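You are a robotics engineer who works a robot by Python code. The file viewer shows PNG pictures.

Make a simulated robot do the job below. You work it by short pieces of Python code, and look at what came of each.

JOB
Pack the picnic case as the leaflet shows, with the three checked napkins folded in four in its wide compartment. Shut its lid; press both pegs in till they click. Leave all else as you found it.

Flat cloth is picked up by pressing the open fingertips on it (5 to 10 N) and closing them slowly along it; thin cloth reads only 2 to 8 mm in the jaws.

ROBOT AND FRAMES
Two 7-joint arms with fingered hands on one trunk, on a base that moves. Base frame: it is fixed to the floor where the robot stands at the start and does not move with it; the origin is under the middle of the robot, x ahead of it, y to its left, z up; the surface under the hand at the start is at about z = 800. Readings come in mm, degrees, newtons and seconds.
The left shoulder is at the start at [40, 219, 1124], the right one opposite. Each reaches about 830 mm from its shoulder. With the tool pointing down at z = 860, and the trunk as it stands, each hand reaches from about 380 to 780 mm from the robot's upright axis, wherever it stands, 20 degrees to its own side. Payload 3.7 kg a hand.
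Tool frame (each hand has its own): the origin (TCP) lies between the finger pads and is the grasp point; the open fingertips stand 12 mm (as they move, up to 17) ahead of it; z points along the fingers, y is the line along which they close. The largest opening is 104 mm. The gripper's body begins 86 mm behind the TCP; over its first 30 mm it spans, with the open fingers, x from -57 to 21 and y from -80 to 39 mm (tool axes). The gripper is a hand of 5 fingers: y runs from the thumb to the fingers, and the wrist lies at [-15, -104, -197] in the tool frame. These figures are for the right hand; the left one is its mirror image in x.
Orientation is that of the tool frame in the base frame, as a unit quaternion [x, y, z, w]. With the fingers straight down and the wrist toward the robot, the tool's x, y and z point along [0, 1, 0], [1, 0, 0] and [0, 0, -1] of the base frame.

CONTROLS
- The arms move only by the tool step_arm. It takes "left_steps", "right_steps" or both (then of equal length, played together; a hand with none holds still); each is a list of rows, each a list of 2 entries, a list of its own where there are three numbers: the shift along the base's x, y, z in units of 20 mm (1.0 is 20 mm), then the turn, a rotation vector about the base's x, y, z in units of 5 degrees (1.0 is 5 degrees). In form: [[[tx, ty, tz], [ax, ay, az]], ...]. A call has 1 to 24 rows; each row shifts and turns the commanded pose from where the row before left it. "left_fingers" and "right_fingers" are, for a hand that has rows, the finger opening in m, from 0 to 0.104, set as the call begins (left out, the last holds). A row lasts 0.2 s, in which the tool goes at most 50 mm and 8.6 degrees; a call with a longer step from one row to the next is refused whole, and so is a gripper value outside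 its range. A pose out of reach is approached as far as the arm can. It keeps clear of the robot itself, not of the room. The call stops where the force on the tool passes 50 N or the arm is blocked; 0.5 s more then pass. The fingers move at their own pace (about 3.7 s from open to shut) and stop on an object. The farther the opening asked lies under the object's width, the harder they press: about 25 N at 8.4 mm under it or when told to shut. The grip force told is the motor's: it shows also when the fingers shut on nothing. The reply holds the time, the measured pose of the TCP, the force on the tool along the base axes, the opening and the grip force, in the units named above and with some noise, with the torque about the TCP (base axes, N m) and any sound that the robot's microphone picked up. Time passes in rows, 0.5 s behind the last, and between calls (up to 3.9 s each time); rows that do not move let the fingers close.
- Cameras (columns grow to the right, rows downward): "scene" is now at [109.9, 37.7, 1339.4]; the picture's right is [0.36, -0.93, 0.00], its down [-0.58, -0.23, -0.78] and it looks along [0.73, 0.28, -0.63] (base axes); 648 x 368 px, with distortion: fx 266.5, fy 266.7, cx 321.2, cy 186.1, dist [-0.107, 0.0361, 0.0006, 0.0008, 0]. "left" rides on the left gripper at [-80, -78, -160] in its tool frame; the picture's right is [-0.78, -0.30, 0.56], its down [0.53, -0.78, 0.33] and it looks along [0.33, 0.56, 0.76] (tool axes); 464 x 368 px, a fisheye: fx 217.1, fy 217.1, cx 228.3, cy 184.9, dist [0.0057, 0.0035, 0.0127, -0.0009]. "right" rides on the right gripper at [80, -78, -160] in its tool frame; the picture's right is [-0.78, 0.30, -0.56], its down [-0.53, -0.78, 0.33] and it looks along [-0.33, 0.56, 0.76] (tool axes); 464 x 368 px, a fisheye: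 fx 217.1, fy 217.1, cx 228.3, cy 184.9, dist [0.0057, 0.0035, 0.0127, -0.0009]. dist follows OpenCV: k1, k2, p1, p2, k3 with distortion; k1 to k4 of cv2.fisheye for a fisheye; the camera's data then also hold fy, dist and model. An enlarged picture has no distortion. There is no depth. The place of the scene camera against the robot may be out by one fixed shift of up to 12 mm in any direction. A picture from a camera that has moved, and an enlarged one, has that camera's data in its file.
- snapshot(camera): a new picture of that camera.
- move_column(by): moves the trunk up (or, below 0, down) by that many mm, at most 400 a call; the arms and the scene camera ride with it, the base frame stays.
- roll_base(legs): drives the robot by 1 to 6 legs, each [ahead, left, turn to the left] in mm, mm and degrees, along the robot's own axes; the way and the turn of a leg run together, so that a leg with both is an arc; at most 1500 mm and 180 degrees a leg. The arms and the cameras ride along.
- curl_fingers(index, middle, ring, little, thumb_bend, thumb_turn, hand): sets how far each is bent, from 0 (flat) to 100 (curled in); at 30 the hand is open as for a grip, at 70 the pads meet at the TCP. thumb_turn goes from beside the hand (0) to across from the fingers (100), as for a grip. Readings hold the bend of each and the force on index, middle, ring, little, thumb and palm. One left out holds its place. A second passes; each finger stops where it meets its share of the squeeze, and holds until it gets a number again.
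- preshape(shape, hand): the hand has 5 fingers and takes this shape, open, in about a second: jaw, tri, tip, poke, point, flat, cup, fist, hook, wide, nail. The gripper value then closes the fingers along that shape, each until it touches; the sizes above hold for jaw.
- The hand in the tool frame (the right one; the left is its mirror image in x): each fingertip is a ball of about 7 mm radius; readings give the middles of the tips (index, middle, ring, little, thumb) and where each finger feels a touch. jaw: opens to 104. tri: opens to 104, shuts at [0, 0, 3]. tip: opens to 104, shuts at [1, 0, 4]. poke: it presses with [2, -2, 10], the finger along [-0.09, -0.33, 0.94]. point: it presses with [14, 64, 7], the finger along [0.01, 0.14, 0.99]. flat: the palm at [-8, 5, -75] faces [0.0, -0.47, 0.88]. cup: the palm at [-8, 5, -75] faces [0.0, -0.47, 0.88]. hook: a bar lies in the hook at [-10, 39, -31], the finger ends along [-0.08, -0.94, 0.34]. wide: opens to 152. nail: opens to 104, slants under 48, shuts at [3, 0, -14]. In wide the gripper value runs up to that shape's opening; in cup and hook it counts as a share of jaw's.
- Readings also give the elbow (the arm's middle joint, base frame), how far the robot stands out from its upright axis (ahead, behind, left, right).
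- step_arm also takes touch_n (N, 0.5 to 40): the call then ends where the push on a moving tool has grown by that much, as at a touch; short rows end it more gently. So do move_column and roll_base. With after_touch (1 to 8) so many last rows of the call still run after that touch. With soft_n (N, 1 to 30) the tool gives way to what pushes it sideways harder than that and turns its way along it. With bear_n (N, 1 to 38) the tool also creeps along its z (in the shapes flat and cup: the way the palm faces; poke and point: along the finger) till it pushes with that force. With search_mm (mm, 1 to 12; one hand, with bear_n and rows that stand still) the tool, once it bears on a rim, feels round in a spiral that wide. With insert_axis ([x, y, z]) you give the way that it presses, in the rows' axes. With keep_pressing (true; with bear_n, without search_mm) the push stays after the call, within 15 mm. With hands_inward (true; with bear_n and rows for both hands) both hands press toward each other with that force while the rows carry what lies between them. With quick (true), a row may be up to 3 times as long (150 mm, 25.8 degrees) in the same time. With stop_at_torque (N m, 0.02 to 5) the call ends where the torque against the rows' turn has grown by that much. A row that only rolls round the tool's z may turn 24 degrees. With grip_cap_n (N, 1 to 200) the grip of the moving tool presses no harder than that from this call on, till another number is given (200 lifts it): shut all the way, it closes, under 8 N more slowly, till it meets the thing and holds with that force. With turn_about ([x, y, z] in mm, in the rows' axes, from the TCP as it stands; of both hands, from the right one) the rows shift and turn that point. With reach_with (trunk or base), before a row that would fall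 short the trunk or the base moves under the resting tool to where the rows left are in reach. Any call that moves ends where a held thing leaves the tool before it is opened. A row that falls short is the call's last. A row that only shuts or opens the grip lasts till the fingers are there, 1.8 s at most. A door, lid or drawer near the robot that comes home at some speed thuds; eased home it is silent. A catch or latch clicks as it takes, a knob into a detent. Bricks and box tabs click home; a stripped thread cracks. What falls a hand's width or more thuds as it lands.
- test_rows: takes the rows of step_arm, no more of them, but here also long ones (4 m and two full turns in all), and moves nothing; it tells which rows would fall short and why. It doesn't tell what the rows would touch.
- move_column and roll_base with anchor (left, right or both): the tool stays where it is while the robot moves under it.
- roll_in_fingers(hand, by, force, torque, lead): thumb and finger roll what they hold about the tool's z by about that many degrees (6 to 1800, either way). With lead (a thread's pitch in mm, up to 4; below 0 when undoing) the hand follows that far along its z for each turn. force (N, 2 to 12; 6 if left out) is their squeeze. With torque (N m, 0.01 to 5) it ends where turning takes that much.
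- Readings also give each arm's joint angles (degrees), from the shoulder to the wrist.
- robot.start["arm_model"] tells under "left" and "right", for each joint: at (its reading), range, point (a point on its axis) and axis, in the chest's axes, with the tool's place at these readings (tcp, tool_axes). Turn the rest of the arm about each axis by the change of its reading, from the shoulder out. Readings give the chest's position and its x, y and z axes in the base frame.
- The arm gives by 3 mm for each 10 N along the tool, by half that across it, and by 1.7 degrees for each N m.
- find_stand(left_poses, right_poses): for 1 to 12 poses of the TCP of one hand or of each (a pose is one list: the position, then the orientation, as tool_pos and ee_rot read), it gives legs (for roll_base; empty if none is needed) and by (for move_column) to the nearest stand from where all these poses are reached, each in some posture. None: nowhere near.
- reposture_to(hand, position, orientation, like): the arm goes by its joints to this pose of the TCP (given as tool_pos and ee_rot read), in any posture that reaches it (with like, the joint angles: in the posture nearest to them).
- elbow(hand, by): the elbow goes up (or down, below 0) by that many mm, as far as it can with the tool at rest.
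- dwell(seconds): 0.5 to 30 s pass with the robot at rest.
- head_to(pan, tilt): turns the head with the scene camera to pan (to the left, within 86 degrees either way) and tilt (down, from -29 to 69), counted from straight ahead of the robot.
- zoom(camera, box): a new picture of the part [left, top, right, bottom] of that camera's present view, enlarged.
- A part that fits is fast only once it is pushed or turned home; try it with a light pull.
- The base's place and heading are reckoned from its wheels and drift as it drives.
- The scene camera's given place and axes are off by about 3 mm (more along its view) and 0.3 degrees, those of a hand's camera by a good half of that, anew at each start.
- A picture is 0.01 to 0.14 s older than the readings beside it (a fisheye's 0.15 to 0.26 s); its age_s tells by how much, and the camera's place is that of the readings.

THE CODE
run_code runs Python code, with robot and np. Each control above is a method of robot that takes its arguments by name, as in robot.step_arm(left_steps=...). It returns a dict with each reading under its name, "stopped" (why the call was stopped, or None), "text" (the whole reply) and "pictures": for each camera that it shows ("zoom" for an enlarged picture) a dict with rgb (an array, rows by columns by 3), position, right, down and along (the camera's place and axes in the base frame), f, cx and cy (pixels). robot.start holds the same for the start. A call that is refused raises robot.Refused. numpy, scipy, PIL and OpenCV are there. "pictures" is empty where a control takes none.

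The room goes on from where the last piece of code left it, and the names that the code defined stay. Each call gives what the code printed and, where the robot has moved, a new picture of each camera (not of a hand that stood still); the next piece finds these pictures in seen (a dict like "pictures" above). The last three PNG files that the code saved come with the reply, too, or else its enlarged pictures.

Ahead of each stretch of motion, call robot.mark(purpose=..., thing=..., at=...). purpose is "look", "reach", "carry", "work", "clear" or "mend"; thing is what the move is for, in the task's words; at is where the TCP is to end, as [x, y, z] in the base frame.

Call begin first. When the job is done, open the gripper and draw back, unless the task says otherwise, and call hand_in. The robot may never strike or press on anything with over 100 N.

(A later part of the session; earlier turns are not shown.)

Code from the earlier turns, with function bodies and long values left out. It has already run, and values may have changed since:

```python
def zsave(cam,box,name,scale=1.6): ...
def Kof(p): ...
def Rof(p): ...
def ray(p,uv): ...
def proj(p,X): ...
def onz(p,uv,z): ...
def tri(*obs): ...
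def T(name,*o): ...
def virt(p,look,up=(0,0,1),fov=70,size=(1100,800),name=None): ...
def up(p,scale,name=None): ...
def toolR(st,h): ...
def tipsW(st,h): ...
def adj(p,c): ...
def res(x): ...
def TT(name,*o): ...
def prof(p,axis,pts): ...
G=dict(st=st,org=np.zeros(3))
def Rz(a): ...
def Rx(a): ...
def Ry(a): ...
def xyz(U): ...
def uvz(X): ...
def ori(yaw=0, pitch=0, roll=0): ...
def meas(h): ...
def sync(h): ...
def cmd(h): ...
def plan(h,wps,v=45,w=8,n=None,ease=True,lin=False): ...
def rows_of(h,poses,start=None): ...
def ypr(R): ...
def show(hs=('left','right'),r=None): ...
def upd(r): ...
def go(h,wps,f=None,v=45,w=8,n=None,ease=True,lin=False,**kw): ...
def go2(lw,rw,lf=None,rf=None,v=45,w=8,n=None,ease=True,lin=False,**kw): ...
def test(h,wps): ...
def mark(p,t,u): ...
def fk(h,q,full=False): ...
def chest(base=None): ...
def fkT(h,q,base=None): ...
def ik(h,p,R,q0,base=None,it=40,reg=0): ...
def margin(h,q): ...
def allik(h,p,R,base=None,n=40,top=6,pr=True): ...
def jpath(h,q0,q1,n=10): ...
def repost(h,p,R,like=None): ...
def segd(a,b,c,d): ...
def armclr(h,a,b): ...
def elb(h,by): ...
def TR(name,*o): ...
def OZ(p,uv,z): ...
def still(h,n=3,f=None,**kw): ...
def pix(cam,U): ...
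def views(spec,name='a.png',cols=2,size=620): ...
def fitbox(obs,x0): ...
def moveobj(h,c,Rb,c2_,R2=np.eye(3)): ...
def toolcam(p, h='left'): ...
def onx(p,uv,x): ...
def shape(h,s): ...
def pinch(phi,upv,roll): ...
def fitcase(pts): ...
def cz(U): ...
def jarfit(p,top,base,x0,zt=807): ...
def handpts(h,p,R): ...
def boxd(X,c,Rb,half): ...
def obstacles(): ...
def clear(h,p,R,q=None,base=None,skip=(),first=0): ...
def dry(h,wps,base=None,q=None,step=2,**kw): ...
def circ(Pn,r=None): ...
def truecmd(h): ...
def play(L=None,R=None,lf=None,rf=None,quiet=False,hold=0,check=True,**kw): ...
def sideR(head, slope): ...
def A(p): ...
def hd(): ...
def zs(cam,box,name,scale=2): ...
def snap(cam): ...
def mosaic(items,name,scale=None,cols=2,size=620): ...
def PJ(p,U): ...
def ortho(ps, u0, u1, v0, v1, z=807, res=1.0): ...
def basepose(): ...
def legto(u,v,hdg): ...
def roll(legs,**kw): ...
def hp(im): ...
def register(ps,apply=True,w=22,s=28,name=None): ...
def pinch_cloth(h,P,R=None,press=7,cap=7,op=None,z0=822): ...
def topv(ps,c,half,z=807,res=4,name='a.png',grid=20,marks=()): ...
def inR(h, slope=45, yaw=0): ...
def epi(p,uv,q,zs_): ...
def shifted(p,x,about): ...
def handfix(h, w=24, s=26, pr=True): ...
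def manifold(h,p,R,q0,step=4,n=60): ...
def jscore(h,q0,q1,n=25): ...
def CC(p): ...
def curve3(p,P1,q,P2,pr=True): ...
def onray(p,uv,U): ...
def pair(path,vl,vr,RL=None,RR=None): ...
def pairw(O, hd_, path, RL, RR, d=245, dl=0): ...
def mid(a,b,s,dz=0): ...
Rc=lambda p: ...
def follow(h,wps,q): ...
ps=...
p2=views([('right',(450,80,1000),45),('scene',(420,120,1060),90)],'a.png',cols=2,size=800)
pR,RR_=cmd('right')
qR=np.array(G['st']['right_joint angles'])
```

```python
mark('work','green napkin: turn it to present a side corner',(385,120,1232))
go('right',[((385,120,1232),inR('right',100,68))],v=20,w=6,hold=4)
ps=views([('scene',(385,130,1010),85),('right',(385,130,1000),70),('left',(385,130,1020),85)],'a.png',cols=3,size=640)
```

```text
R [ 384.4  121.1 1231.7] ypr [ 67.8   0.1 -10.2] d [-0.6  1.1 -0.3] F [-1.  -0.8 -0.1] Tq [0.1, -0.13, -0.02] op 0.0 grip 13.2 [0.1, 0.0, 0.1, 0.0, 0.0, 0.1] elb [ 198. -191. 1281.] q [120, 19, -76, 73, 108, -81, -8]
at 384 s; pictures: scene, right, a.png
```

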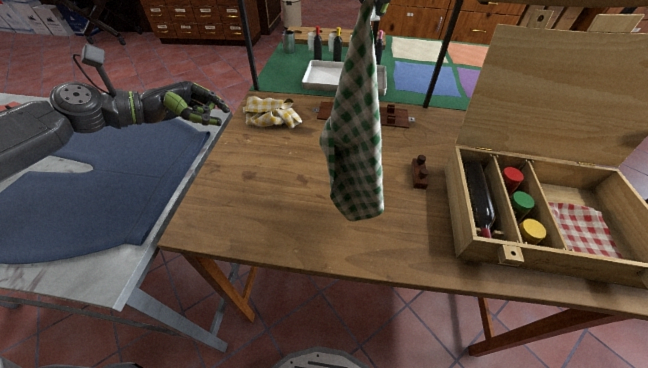

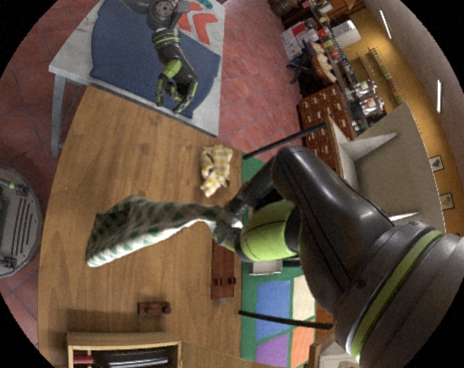

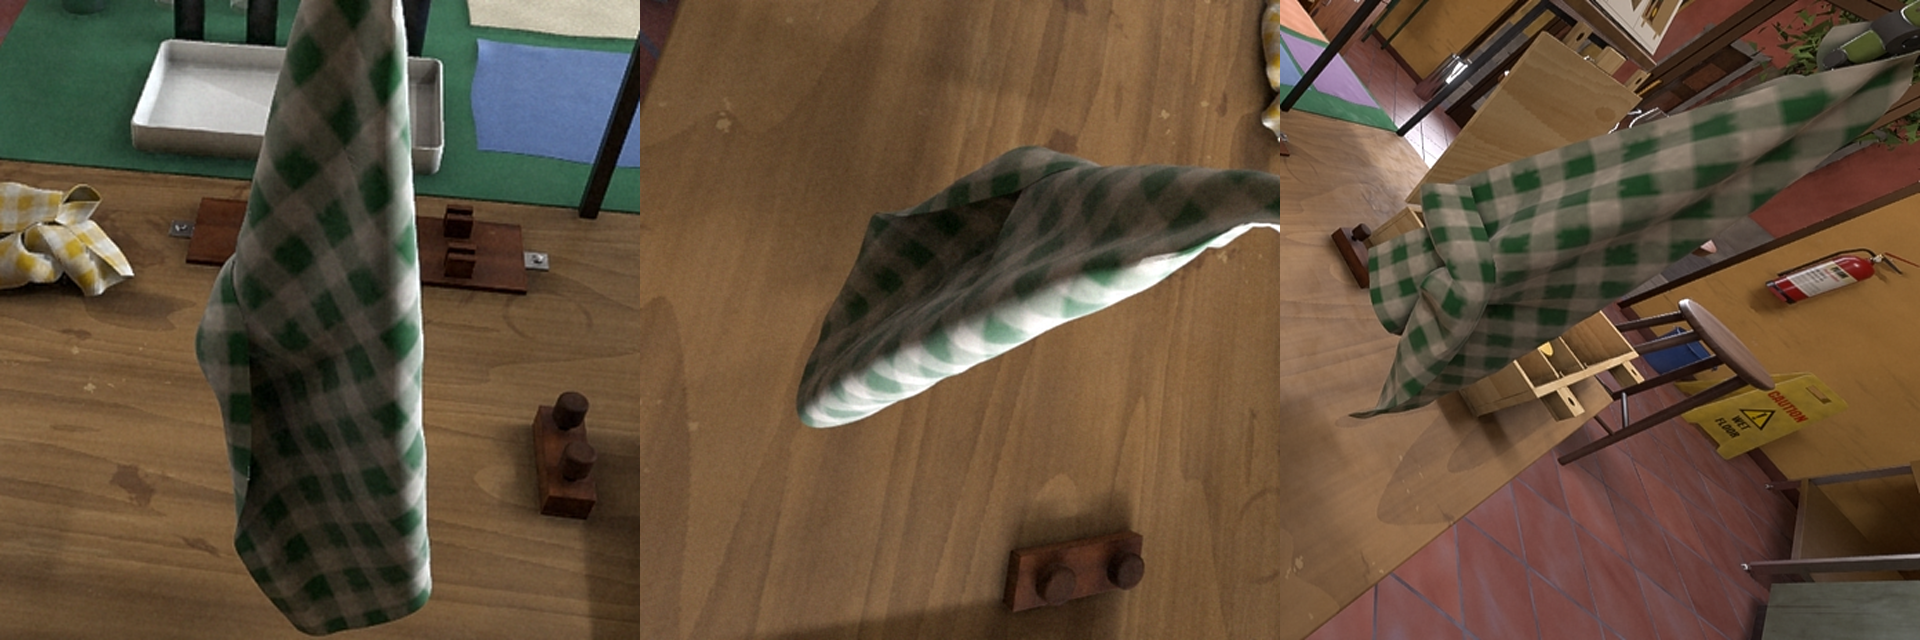

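```python
ps=views([('left',(400,150,960),45),('left',(380,140,1080),75)],'a.png',cols=2,size=900)
for z in (960,990,1020): print(OZ(ps[0],(450,450),z))
```

```text
[384.7 137.9 960. ]
[375.7 191.3 990. ]
[ 366.8  244.7 1020. ]
at 386 s; pictures: a.png
```

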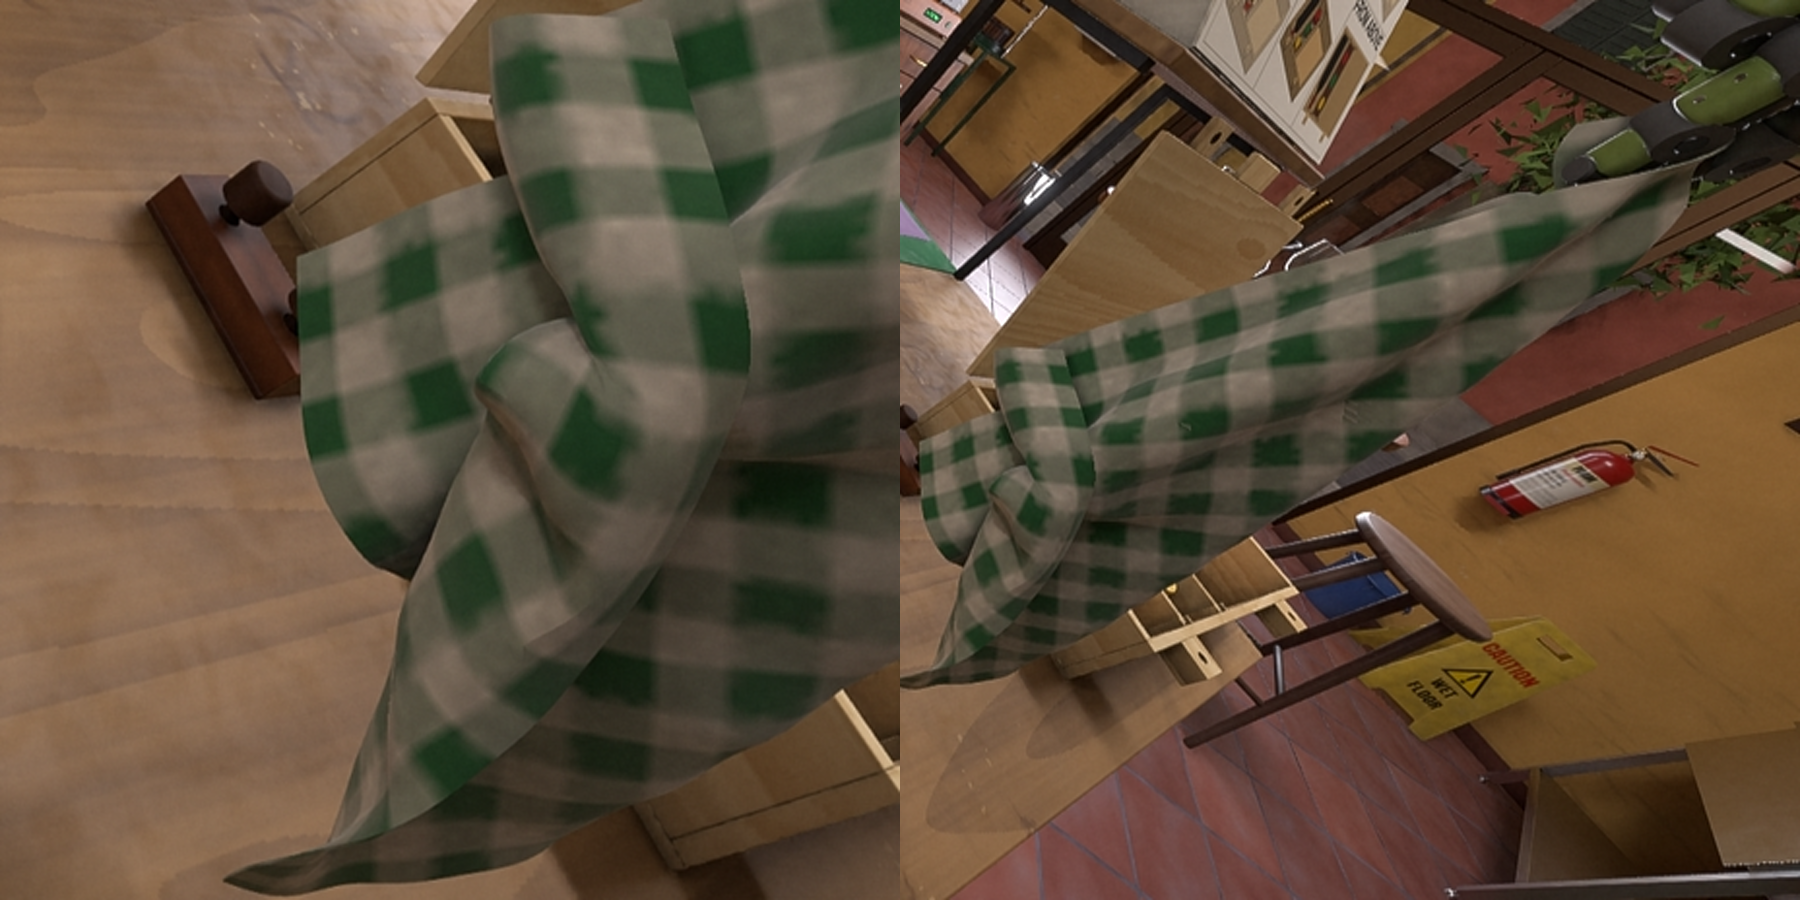

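```python
qR=np.array(G['st']['right_joint angles'])
for P0 in ((385,120,1232),(340,80,1232)):
  for sl in (110,125,140):
    for yw in (110,130,150):
      q,e,m=follow('right',[(P0,inR('right',sl,yw))],qR); print(P0,sl,yw,q.round(),e,m)
```

```text
(385, 120, 1232) 110 110 [113.  17. -66.  64. 118. -89. -55.] 0 26
(385, 120, 1232) 110 130 [ 112.   10.  -63.   49.  124. -102.  -77.] 0 13
(385, 120, 1232) 110 150 [ 122.   -2. -102.   22.  160. -115. -110.] 0 0
(385, 120, 1232) 125 110 [110.  25. -66.  82. 112. -75. -55.] 0 35
(385, 120, 1232) 125 130 [106.  20. -60.  69. 121. -87. -78.] 0 28
(385, 120, 1232) 125 150 [ 107.   12.  -57.   50.  127. -103. -100.] 0 12
(385, 120, 1232) 140 110 [108.  33. -66.  96. 103. -62. -54.] 0 35
(385, 120, 1232) 140 130 [101.  29. -57.  84. 118. -73. -82.] 0 35
(385, 120, 1232) 140 150 [  99.   21.  -52.   67.  127.  -90. -103.] 0 25
(340, 80, 1232) 110 110 [112.  27. -64.  79. 121. -88. -49.] 0 27
(340, 80, 1232) 110 130 [ 110.   21.  -61.   68.  127. -100.  -69.] 0 15
(340, 80, 1232) 110 150 [ 110.   14.  -59.   54.  131. -114.  -87.] 0 1
(340, 80, 1232) 125 110 [110.  34. -63.  94. 114. -76. -50.] 0 35
(340, 80, 1232) 125 130 [105.  30. -57.  83. 124. -86. -72.] 0 29
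(340, 80, 1232) 125 150 [ 104.   23.  -54.   69.  131. -101.  -91.] 0 14
(340, 80, 1232) 140 110 [108.  41. -63. 107. 106. -63. -51.] 0 35
(340, 80, 1232) 140 130 [100.  38. -54.  96. 121. -73. -77.] 0 35
(340, 80, 1232) 140 150 [ 96.  30. -49.  81. 131. -89. -97.] 0 26
at 386 s; pictures: none, as the robot has not moved
```

```python
mark('work','green napkin: turn it to present a side corner',(385,120,1232))
go('right',[((385,120,1232),inR('right',125,122))],v=20,w=6,hold=6)
ps=views([('scene',(385,140,1010),85),('left',(385,140,1020),85)],'a.png',cols=2,size=860)
```

```text
R [ 383.9  120.5 1232.1] ypr [121.8   0.4 -34.9] d [-1.1  0.5  0.1] F [-1.  -1.1  0.5] Tq [0.04, -0.14, -0.07] op 0.0 grip 12.6 [0.0, 0.1, 0.0, 0.1, 0.0, 0.0] elb [ 220. -212. 1219.] q [107, 23, -60, 75, 117, -82, -69]
at 389 s; pictures: scene, right, a.png
```

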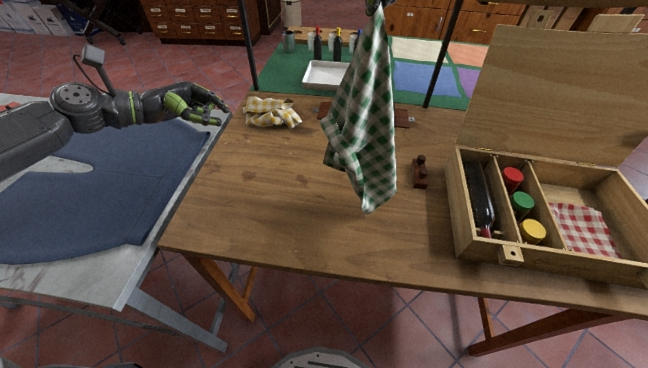

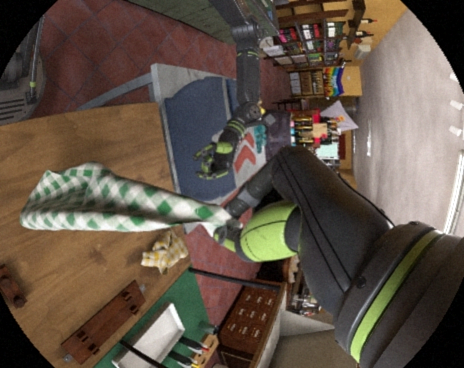

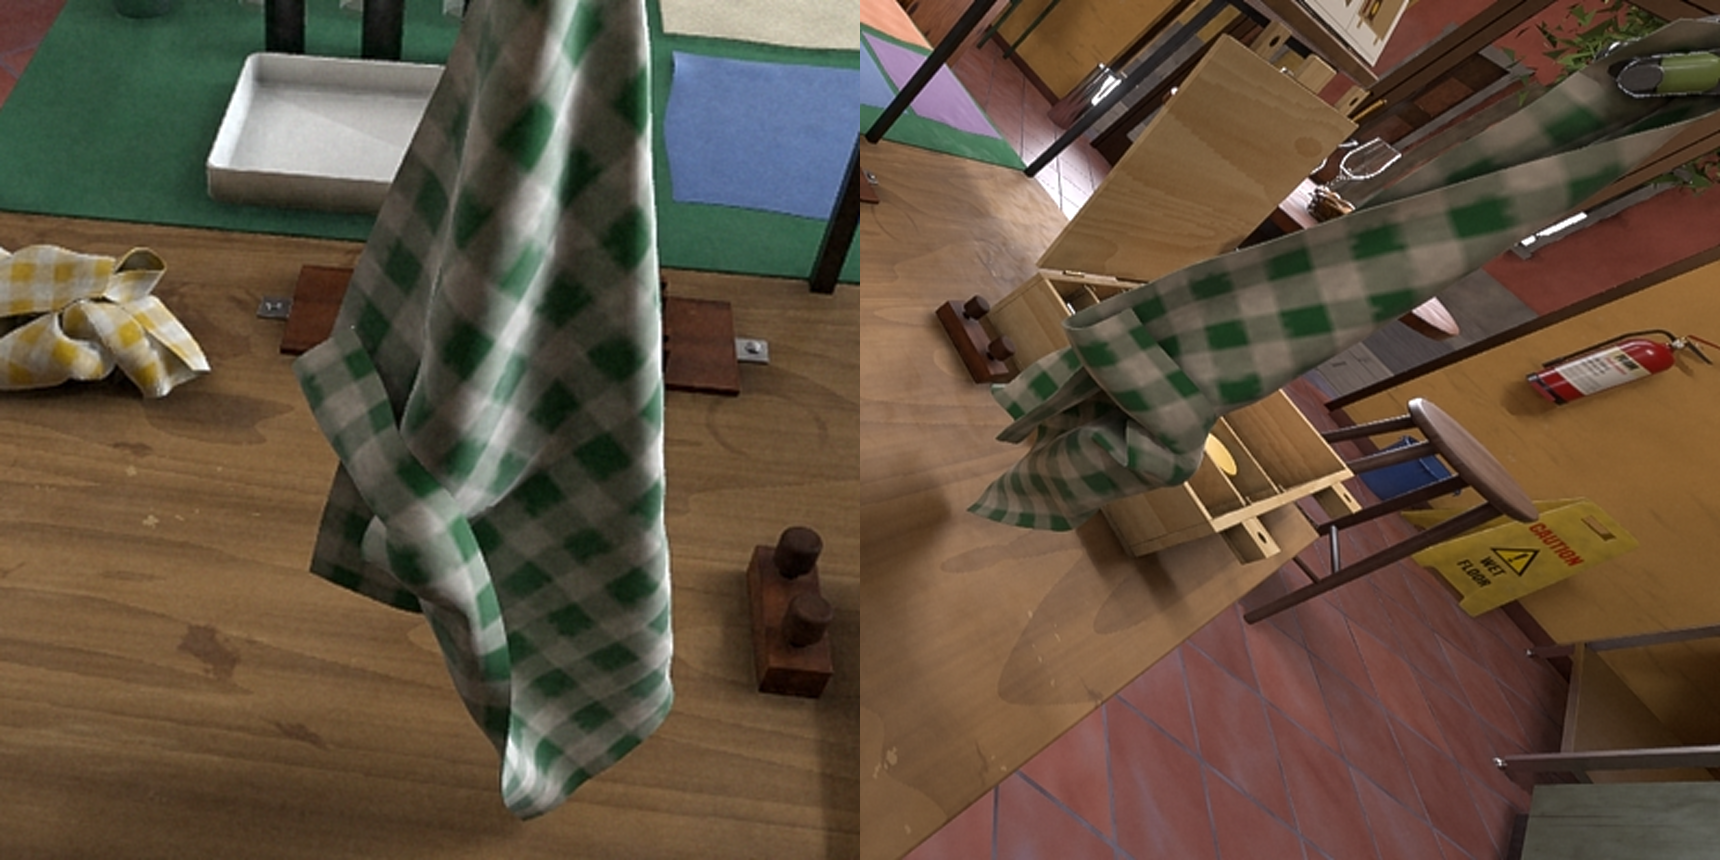

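```python
E0=TR('Efold',(ps[0],(293,366)),(ps[1],(1066,325)))
TR('Etip',(ps[0],(352,327)),(ps[1],(1133,307)))
fl=handfix('left')
ps=views([('scene',E0+[-10,-10,-10],30),('left',E0+[-10,-10,-10],30)],'a.png',cols=2,size=860)
```

```text
Efold [ 403.4  193.3 1023.4] [0.7 0.7]
Etip [ 399.   170.8 1046.6] [0.3 0.3]
left marks 10 shift [-3.  -1.6  5.3] turn [ 0.1 -0.2 -0.1] res [0.3 0.6 0.3 0.7 1.  0.8 0.7 1.1 0.6 0.6]
at 390 s; pictures: a.png
```

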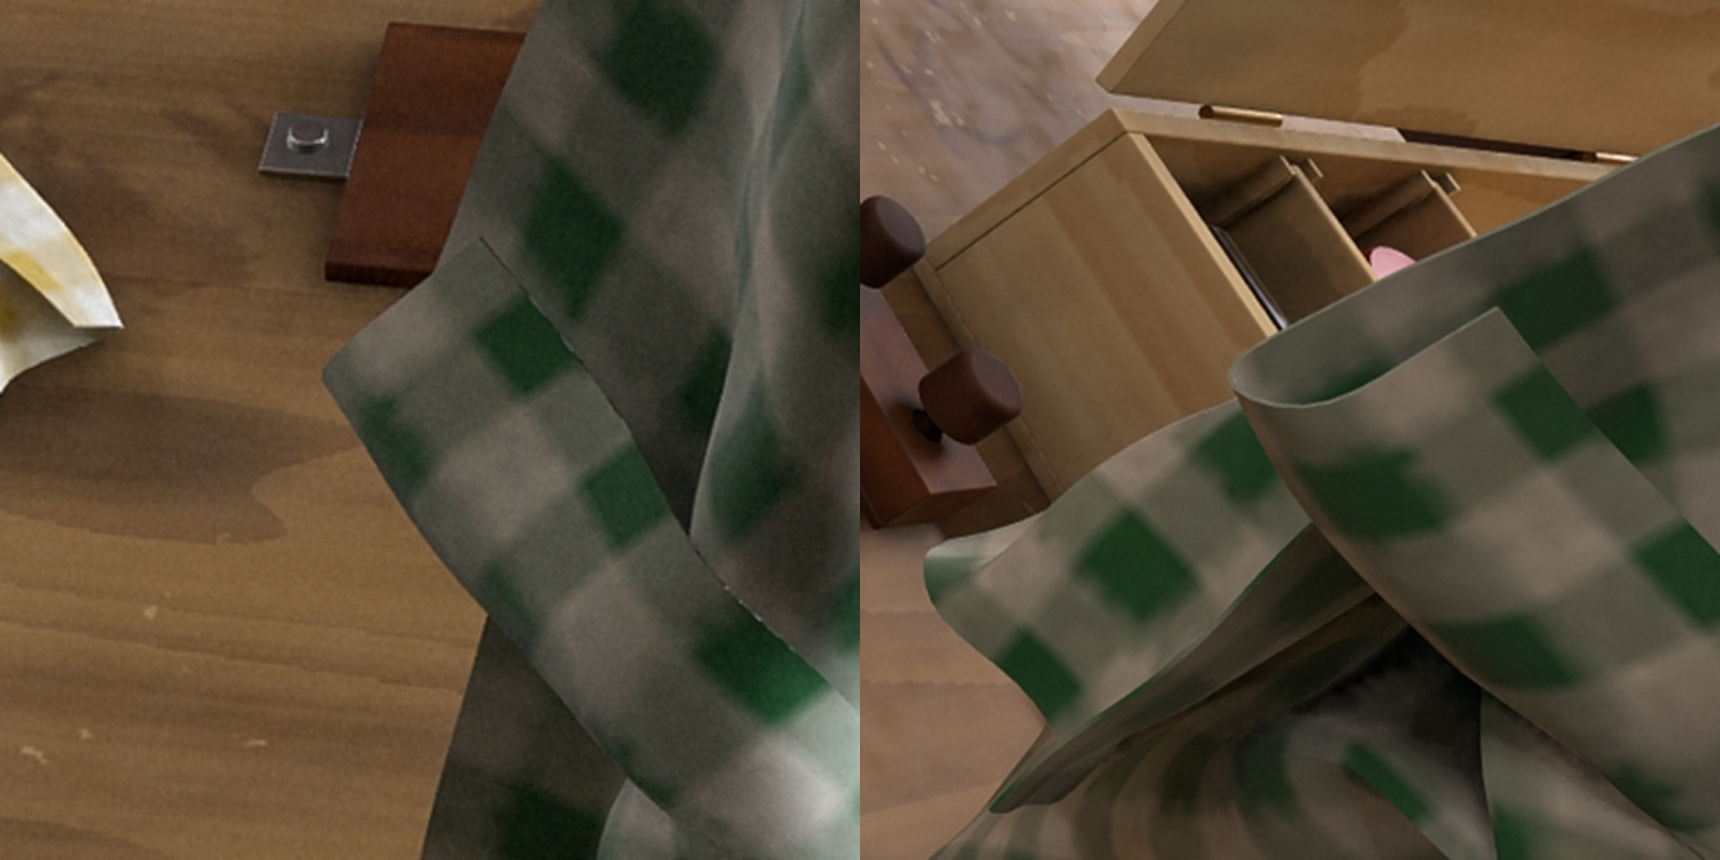

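```python
pl_=shifted(ps[1],*fl)
Et=TR('tip',(ps[0],(483,238)),(pl_,(1497,308)))
g1=TR('g1',(ps[0],(530,338)),(pl_,(1550,413)))
g2=TR('g2',(ps[0],(625,497)),(pl_,(1690,570)))
g3=TR('g3',(ps[0],(392,438)),(pl_,(1370,492)))
w1=TR('w1',(ps[0],(405,335)),(pl_,(1400,395)))
TR('fold',(ps[0],(322,377)),(pl_,(1240,398)))
m1=TR('m1',(ps[0],(572,235)),(pl_,(1555,292)))
print('cuff side edge'); curve3(pl_,[(1450,337),(1400,367),(1350,396),(1300,407)],ps[0],[(483,238),(435,275),(380,312),(335,350),(322,377)])
print('e1'); curve3(pl_,[(1330,305),(1400,270),(1450,245),(1520,214),(1600,180),(1700,133)],ps[0],[(380,400),(435,275),(470,180),(505,90),(545,0)])
```

```text
tip [ 384.8  174.9 1051.1] [0.1 0.1]
g1 [ 372.5  167.5 1045.9] [0.2 0.2]
g2 [ 350.5  153.1 1042. ] [0.5 0.5]
g3 [ 372.1  184.5 1028.4] [0.9 0.9]
w1 [ 380.2  183.9 1038.5] [0.5 0.5]
fold [ 387.2  195.6 1025.7] [0.3 0.3]
m1 [ 384.8  164.  1053.6] [0.8 0.8]
cuff side edge
   (1450, 337) [ 383.7  180.2 1046.2] 0.0 
   (1400, 367) [ 382.3  186.5 1041.3] 0.0 
   (1350, 396) [ 381.3  191.8 1036. ] 0.0 
   (1300, 407) [ 382.7  194.2 1030.9] 0.0 
e1
   (1330, 305) [ 394.1  182.5 1037.1] 0.1 
   (1400, 270) [ 393.8  179.8 1046.1] 0.0 
   (1450, 245) [ 393.7  178.  1052.5] 0.0 
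   (1520, 214) [ 393.   175.4 1060.9] 0.0 
   (1600, 180) [ 392.2  172.6 1070. ] 0.0 
   (1700, 133) [ 391.3  169.  1080.7] 0.7 end
at 390 s; pictures: none, as the robot has not moved
```

```python
ps=views([('scene',(390,160,1040),55),('left',(390,160,1050),55)],'a.png',cols=2,size=860)
pl_=shifted(ps[1],*fl)
qL=np.array(G['st']['left_joint angles'])
for yw in (-40,-52,-60):
    q,e,m=follow('left',[((383,167,1067),inR('left',15,yw))],qL); print(yw,q.round(),e,m)
```

```text
-40 [ 78.  42. -74.  78. 152. -60.   5.] 0 12
-52 [ 80.  33. -74.  63. 154. -77.  -1.] 0 10
-60 [ 82.  26. -75.  51. 155. -89.  -5.] 0 9
at 390 s; pictures: a.png
```

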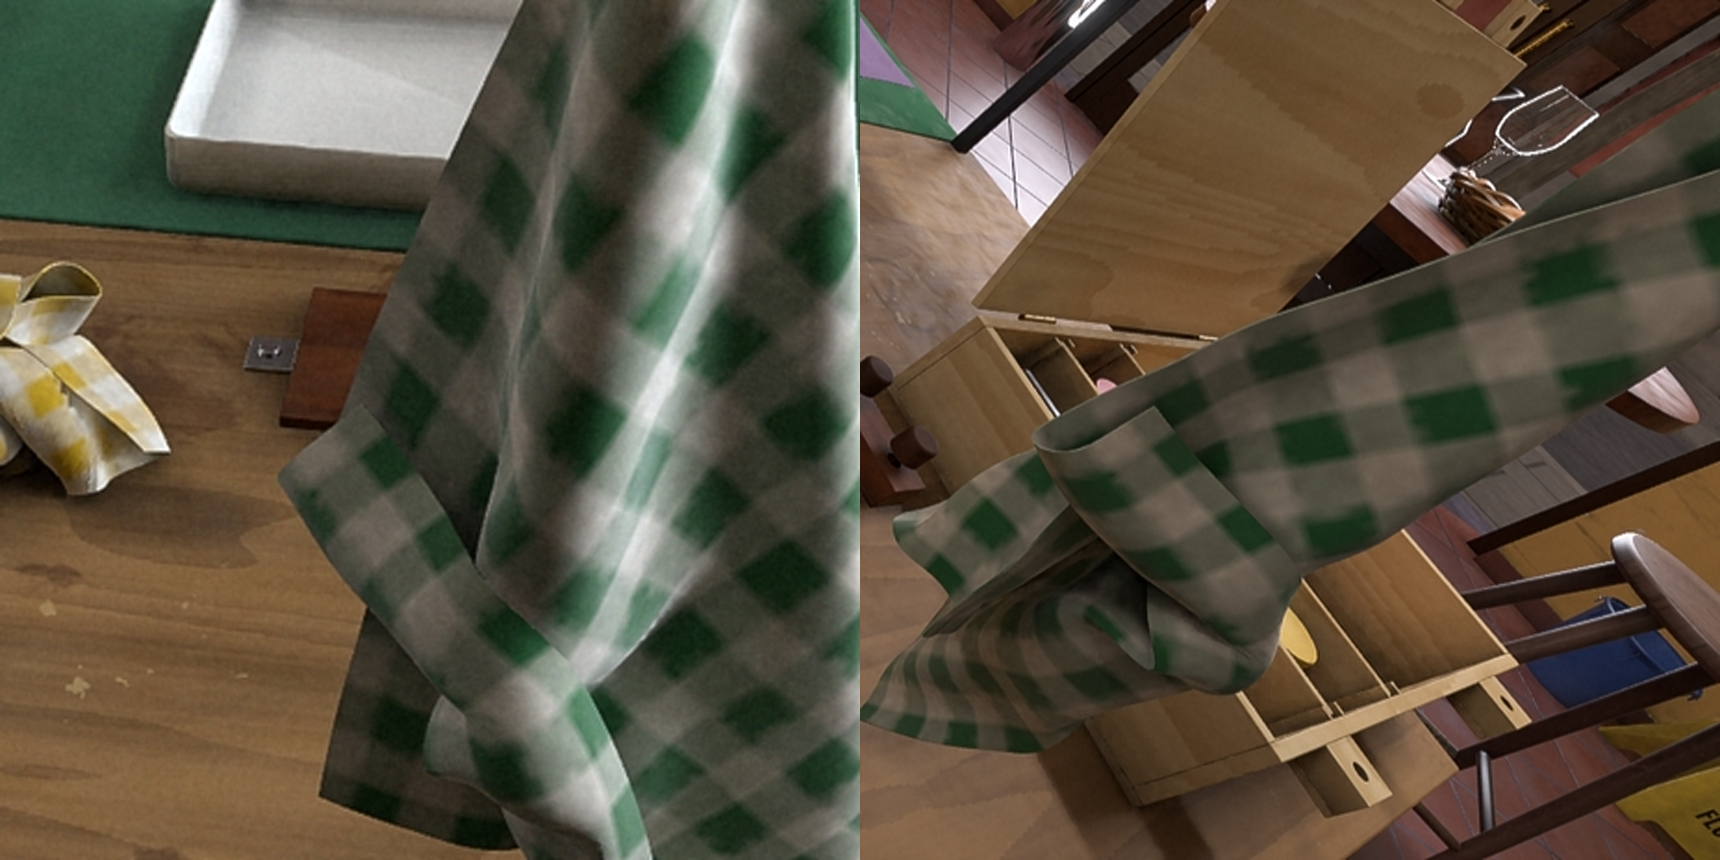

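```python
m1=TR('m1',(ps[0],(408,402)),(pl_,(1183,400)))
m2=TR('m2',(ps[0],(457,306)),(pl_,(1288,356)))
m3=TR('m3',(ps[0],(507,197)),(pl_,(1413,316)))
TR('m2b',(ps[0],(588,428)),(pl_,(1308,440)))
TR('D?',(ps[0],(320,796)),(pl_,(925,633)))
TR('D?',(ps[0],(320,796)),(pl_,(893,518)))
curve3(pl_,[(1140,375),(1200,348),(1260,322),(1330,297),(1400,273)],ps[0],[(320,490),(342,420),(380,315),(425,210),(470,110),(525,0)])
```

```text
m1 [ 384.1  164.9 1054.2] [1. 1.]
m2 [ 382.6  155.2 1080.1] [0.6 0.6]
m3 [ 378.4  146.4 1107.2] [0.5 0.5]
m2b [ 366.5  124.8 1062.5] [0.6 0.6]
D? [359.1 180.6 950.3] [0.6 0.6]
D? [384.3 178.5 946.8] [17. 17.]
   (1140, 375) [ 393.5  177.2 1054.2] 0.1 
   (1200, 348) [ 392.5  172.6 1069.9] 0.1 
   (1260, 322) [ 391.3  167.9 1084.2] 0.0 
   (1330, 297) [ 388.9  163.  1099.4] 0.0 
   (1400, 273) [ 386.3  158.2 1113.4] 0.0
at 390 s; pictures: none, as the robot has not moved
```

```python
Rl=inR('left',15,-31); tg=np.array([390,164.8,1066.])
wp=[(tg-Rl[:,2]*110,inR('left',17,-24)),(tg-Rl[:,2]*50,Rl),(tg-Rl[:,2]*26,Rl)]
test('left',wp+[(tg,Rl)])
mark('reach','green napkin: its edge beside the second corner',tg)
go('left',wp,v=24,w=6,f=22)
fl=handfix('left')
ps=views([('scene',tg,32),('left',tg,45)],'a.png',cols=2,size=700)
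pl_=shifted(ps[1],*fl)
```

```text
left every row is in reach
left fingertips at the last pose, as now bent (base frame): [[318.0, 293.0, 1065.0], [305.0, 348.0, 1070.0], [304.0, 361.0, 1056.0], [304.0, 370.0, 1046.0], [279.0, 301.0, 1065.0]]
L [ 402.4  185.1 1073.1] ypr [-30.4  -1.  -75. ] d [-0.6 -1.3  0.4] F [ 1.6  0.1 -1.2] Tq [-0.16, 0.05, -0.24] op 20.5 grip 0.1 [0.0, 0.0, 0.1, 0.1, 0.0, 0.0] elb [ 159.  542. 1054.] q [71, 44, -62, 82, 140, -56, 15]
left marks 5 shift [-5.3  1.8  4.9] turn [-0.4 -0.5 -0.8] res [ 5.1 14.3  0.6  0.9  0.6]
at 393 s; pictures: scene, left, a.png
```

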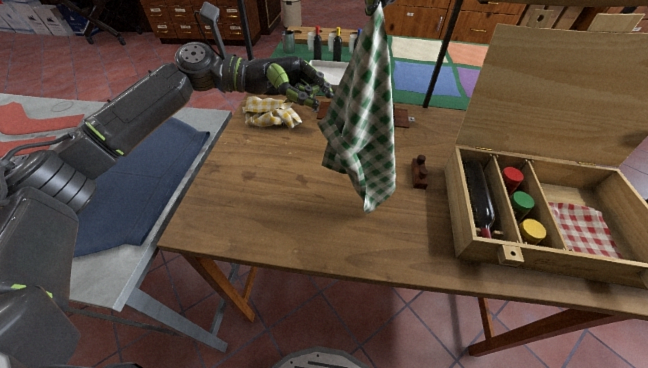

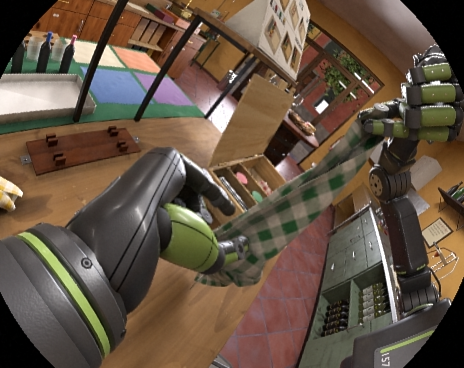

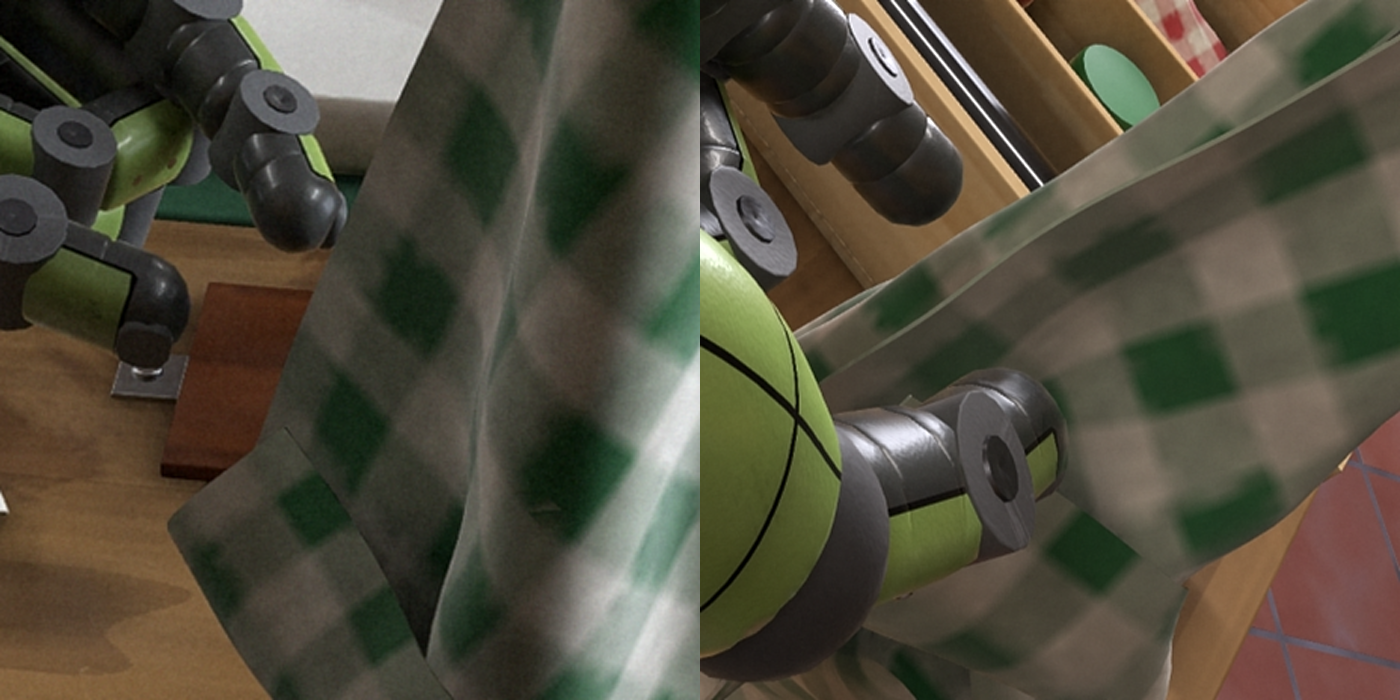

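```python
I_=TR('idx',(ps[0],(290,208)),(pl_,(912,178))); T_=TR('thumb',(ps[0],(150,295)),(pl_,(1010,420)))
M_=TR('m2',(ps[0],(413,297)),(pl_,(1125,245)))
Ed=curve3(pl_,[(900,330),(980,272),(1060,222)],ps[0],[(258,445),(300,330),(335,240),(385,120),(440,0)])
mid_=(I_+T_)/2; print('mid',mid_,'edge in tool',(Ed-mid_)@Rl,'m2',(M_-mid_)@Rl)
```

```text
idx [ 410.2  176.8 1077.8] [0.1 0.1]
thumb [ 380.5  194.6 1078.8] [0.2 0.2]
m2 [ 384.1  153.9 1081.1] [0.7 0.7]
   (900, 330) [ 395.9  174.9 1058.3] 0.1 
   (980, 272) [ 394.9  170.9 1072. ] 0.0 
   (1060, 222) [ 393.2  167.2 1084.4] 0.1 
mid [ 395.3  185.7 1078.3] edge in tool [[ 17.    6.   13.8]
 [  2.8   7.3  14.1]
 [-10.3   7.7  14.8]] m2 [-11.2   6.7  31.2]
at 393 s; pictures: none, as the robot has not moved
```

```python
p0=cmd('left')[0]; tg=p0+Rl@np.array([0,7,27.])
go('left',[(p0+Rl@np.array([0,6,8.]),Rl),(tg,Rl)],v=9)
still('left',6,f=0,grip_cap_n=10)
print(G['st']['left_fingertips'])
ps=views([('scene',tg,32),('left',tg,45)],'a.png',cols=2,size=700)
```

```text
L [ 395.9  159.4 1066.2] ypr [-29.7  -1.6 -75. ] d [ 0.4 -1.   0.5] F [ 1.4  0.1 -1.5] Tq [-0.23, 0.05, -0.19] op 20.5 grip 0.1 [0.0, 0.0, 0.0, 0.0, 0.0, 0.1] elb [ 164.  536. 1049.] q [70, 43, -62, 85, 138, -52, 17]
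L [ 396.   159.4 1066.5] ypr [-29.9  -1.3 -75. ] d [ 0.5 -0.9  0.8] F [ 1.3  0.1 -1.4] Tq [-0.22, 0.05, -0.19] op 0.0 grip 10.1 [0.1, 0.1, 0.0, 0.0, 0.0, 0.0] elb [ 164.  536. 1049.] q [70, 43, -62, 85, 138, -52, 17]
[[-2.6, 5.8, 5.0], [9.3, -3.8, -56.6], [24.2, -6.8, -63.3], [35.5, -7.7, -68.3], [-0.9, -6.6, 3.7]]
at 397 s; pictures: scene, left, a.png
```

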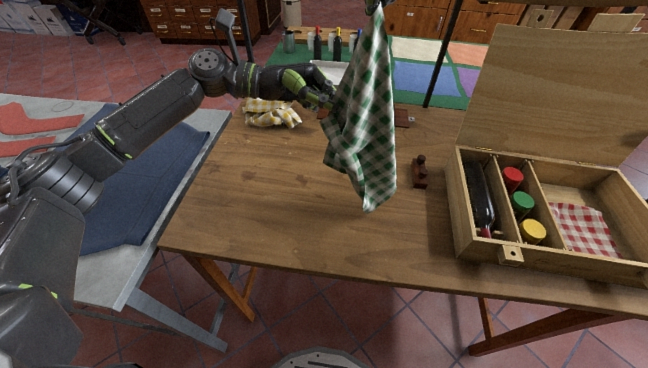

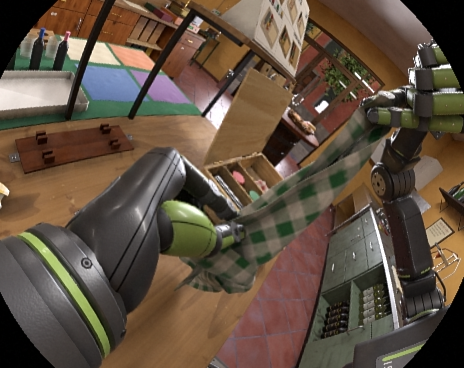

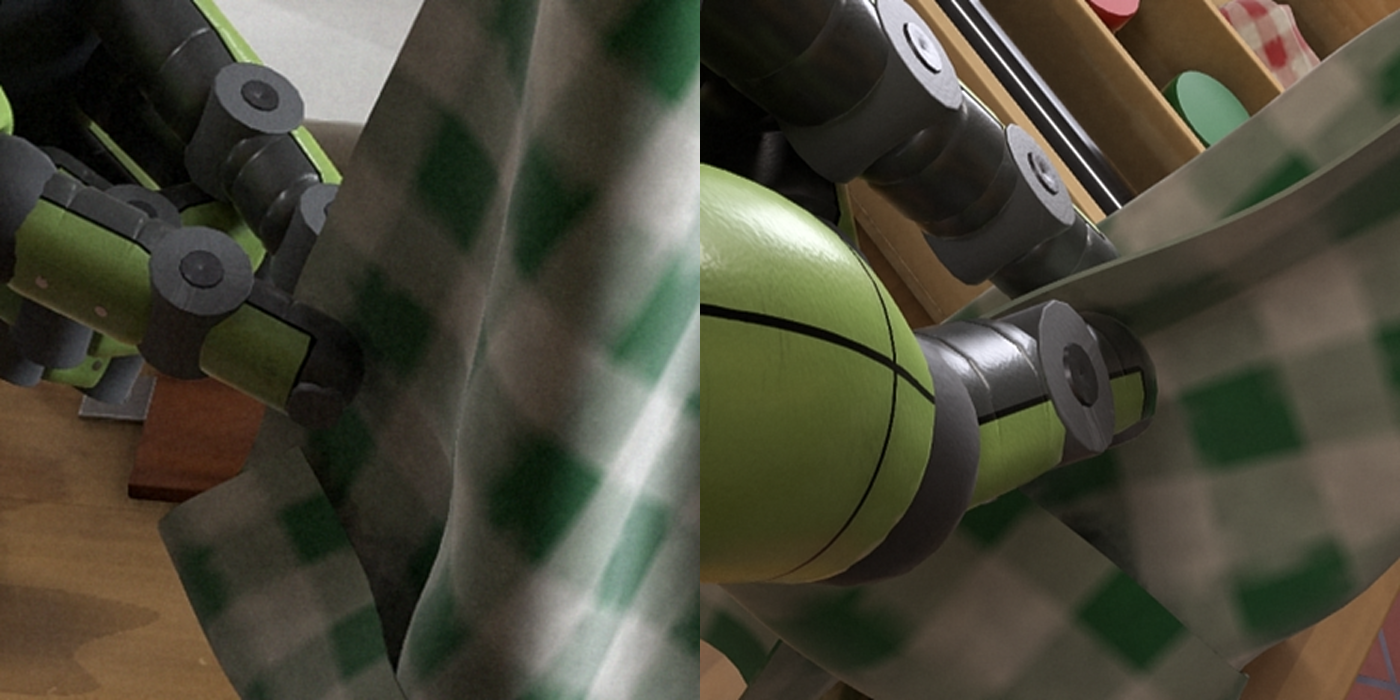

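```python
lw=[((398,200,1085),inR('left',32,-20)),((400,228,1115),inR('left',52,-10)),((400,238,1150),inR('left',72,0))]
rw=[((390,95,1215),inR('right',108,80)),((396,66,1185),inR('right',92,40)),((400,44,1156),inR('right',76,0))]
a=plan('left',lw,30,7,22);b=plan('right',rw,30,7,22); print([round(np.linalg.norm(x[0]-y[0])) for x,y in zip(a,b)])
mark('work','green napkin: spread it between both hands',(400,141,1153))
go2(lw,rw,v=26,w=7,hold=3)
ps=views([('scene',(400,150,1020),110),('left',(400,200,1080),110),('right',(400,150,1080),110)],'a.png',cols=3,size=640)
```

```text
[171, 170, 169, 168, 168, 167, 167, 168, 168, 169, 170, 172, 174, 176, 178, 180, 183, 185, 188, 191, 193, 194]
L [ 399.7  235.9 1150.2] ypr [  0.3  -0.3 -18. ] d [-0.3 -2.1  0.2] F [ 0.2 -3.7 -0.1] Tq [-0.05, 0.02, -0.02] op 0.0 grip 9.7 [0.0, 0.1, 0.1, 0.0, 0.0, 0.0] elb [ 144.  542. 1232.] q [116, 44, -84, 101, 90, -77, 66]
R [ 399.4   44.4 1155.8] ypr [-0.4  0.1 13.8] d [-0.6  0.4 -0.2] F [-0.8  3.4  0. ] Tq [-0.0, -0.09, 0.01] op 0.0 grip 12.4 [0.0, 0.0, 0.0, 0.1, 0.0, 0.0] elb [ 168. -272. 1264.] q [121, 35, -89, 99, 89, -78, 72]
at 402 s; pictures: scene, right, left, a.png
```

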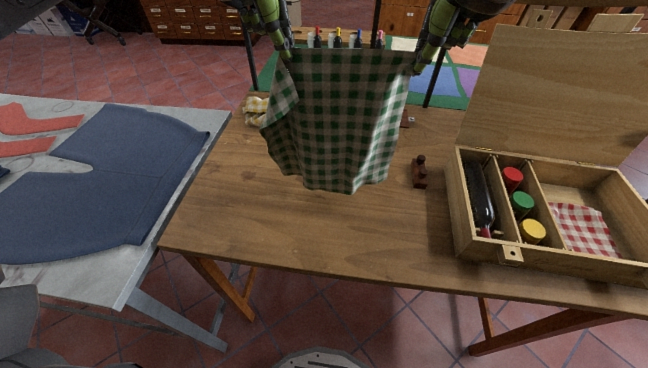

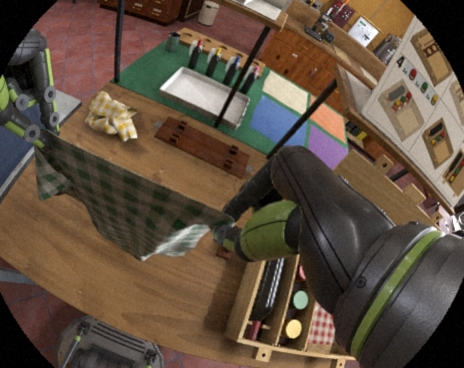

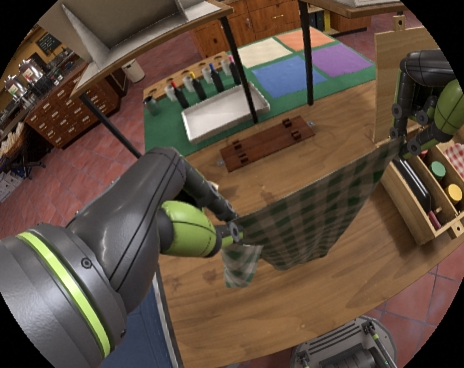

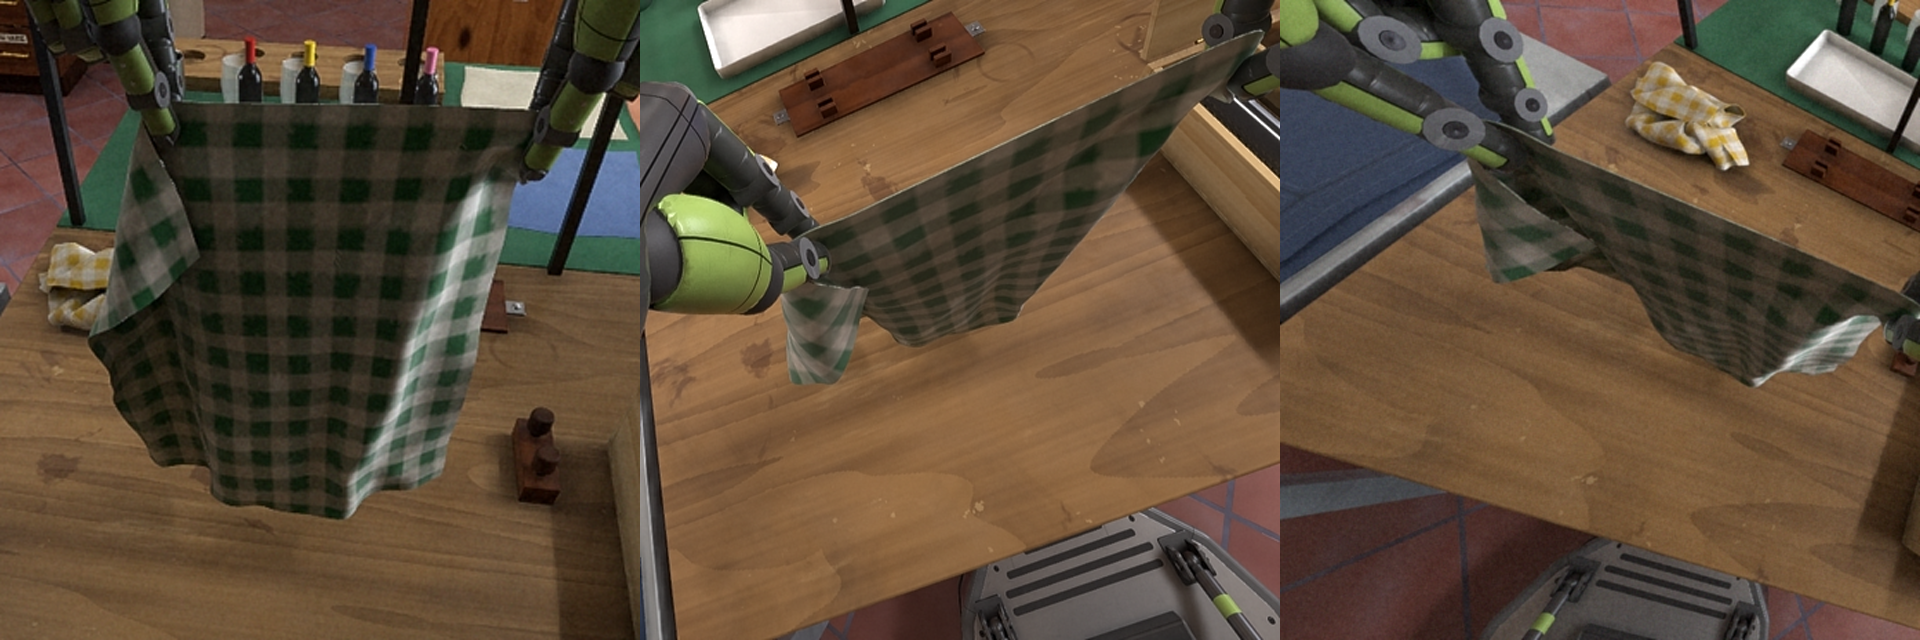

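```python
mark('work','green napkin: slide the left pinch out to the corner',(400,300,1150))
still('left',3,f=0,grip_cap_n=1.5)
p0,Rl=cmd('left')
go('left',[(p0+[0,18,0],Rl)],v=3,ease=False,touch_n=5,check=False)
show()
print(G['st']['left_fingertips'])
ps=views([('scene',(400,250,1110),45),('left',(400,255,1140),50),('right',(400,250,1120),40)],'a.png',cols=3,size=640)
```

```text
L [ 399.7  236.1 1150.2] ypr [  0.3  -0.3 -18. ] d [-0.3 -1.9  0.2] F [ 0.4 -2.5 -0.3] Tq [-0.05, 0.04, -0.04] op 0.0 grip 1.5 [0.0, 0.0, 0.0, 0.0, 0.0, 0.1] elb [ 144.  542. 1232.] q [116, 44, -84, 101, 89, -77, 66]
>> stopped in row 6 (left hand): the force on the tool changed by as much as was asked; the commanded pose now lies on the row's line, as far along as the tool got | stopped in row 6 (left hand): the force on the tool changed by as much as was asked; the commanded pose now lies on the row's line, as far along as the tool got
L [ 400.   248.  1150.1] ypr [  0.3  -0.3 -18. ] d [0. 0. 0.] F [ 0.5 -2.6 -0.2] Tq [-0.04, 0.07, -0.04] op 0.0 grip 1.3 [0.1, 0.0, 0.0, 0.0, 0.1, 0.1] elb [ 140.  548. 1227.] q [116, 46, -84, 101, 90, -77, 64]
L [ 400.   248.  1150.1] ypr [  0.3  -0.3 -18. ] d [0. 0. 0.] F [ 0.5 -2.6 -0.2] Tq [-0.04, 0.07, -0.04] op 0.0 grip 1.3 [0.1, 0.0, 0.0, 0.0, 0.1, 0.1] elb [ 140.  548. 1227.] q [116, 46, -84, 101, 90, -77, 64]
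R [ 399.4   46.3 1155.5] ypr [-0.4  0.1 13.8] d [-0.6  2.3 -0.5] F [-0.8  2.4 -0.3] Tq [0.02, -0.14, 0.0] op 0.0 grip 12.7 [0.0, 0.0, 0.0, 0.0, 0.0, 0.0] elb [ 169. -270. 1264.] q [121, 35, -89, 98, 89, -78, 72]
[[-2.3, 5.5, 4.9], [8.9, -4.6, -50.7], [24.7, -6.9, -59.1], [35.7, -8.0, -64.4], [-3.1, -8.1, 3.3]]
at 405 s; pictures: scene, left, a.png
```

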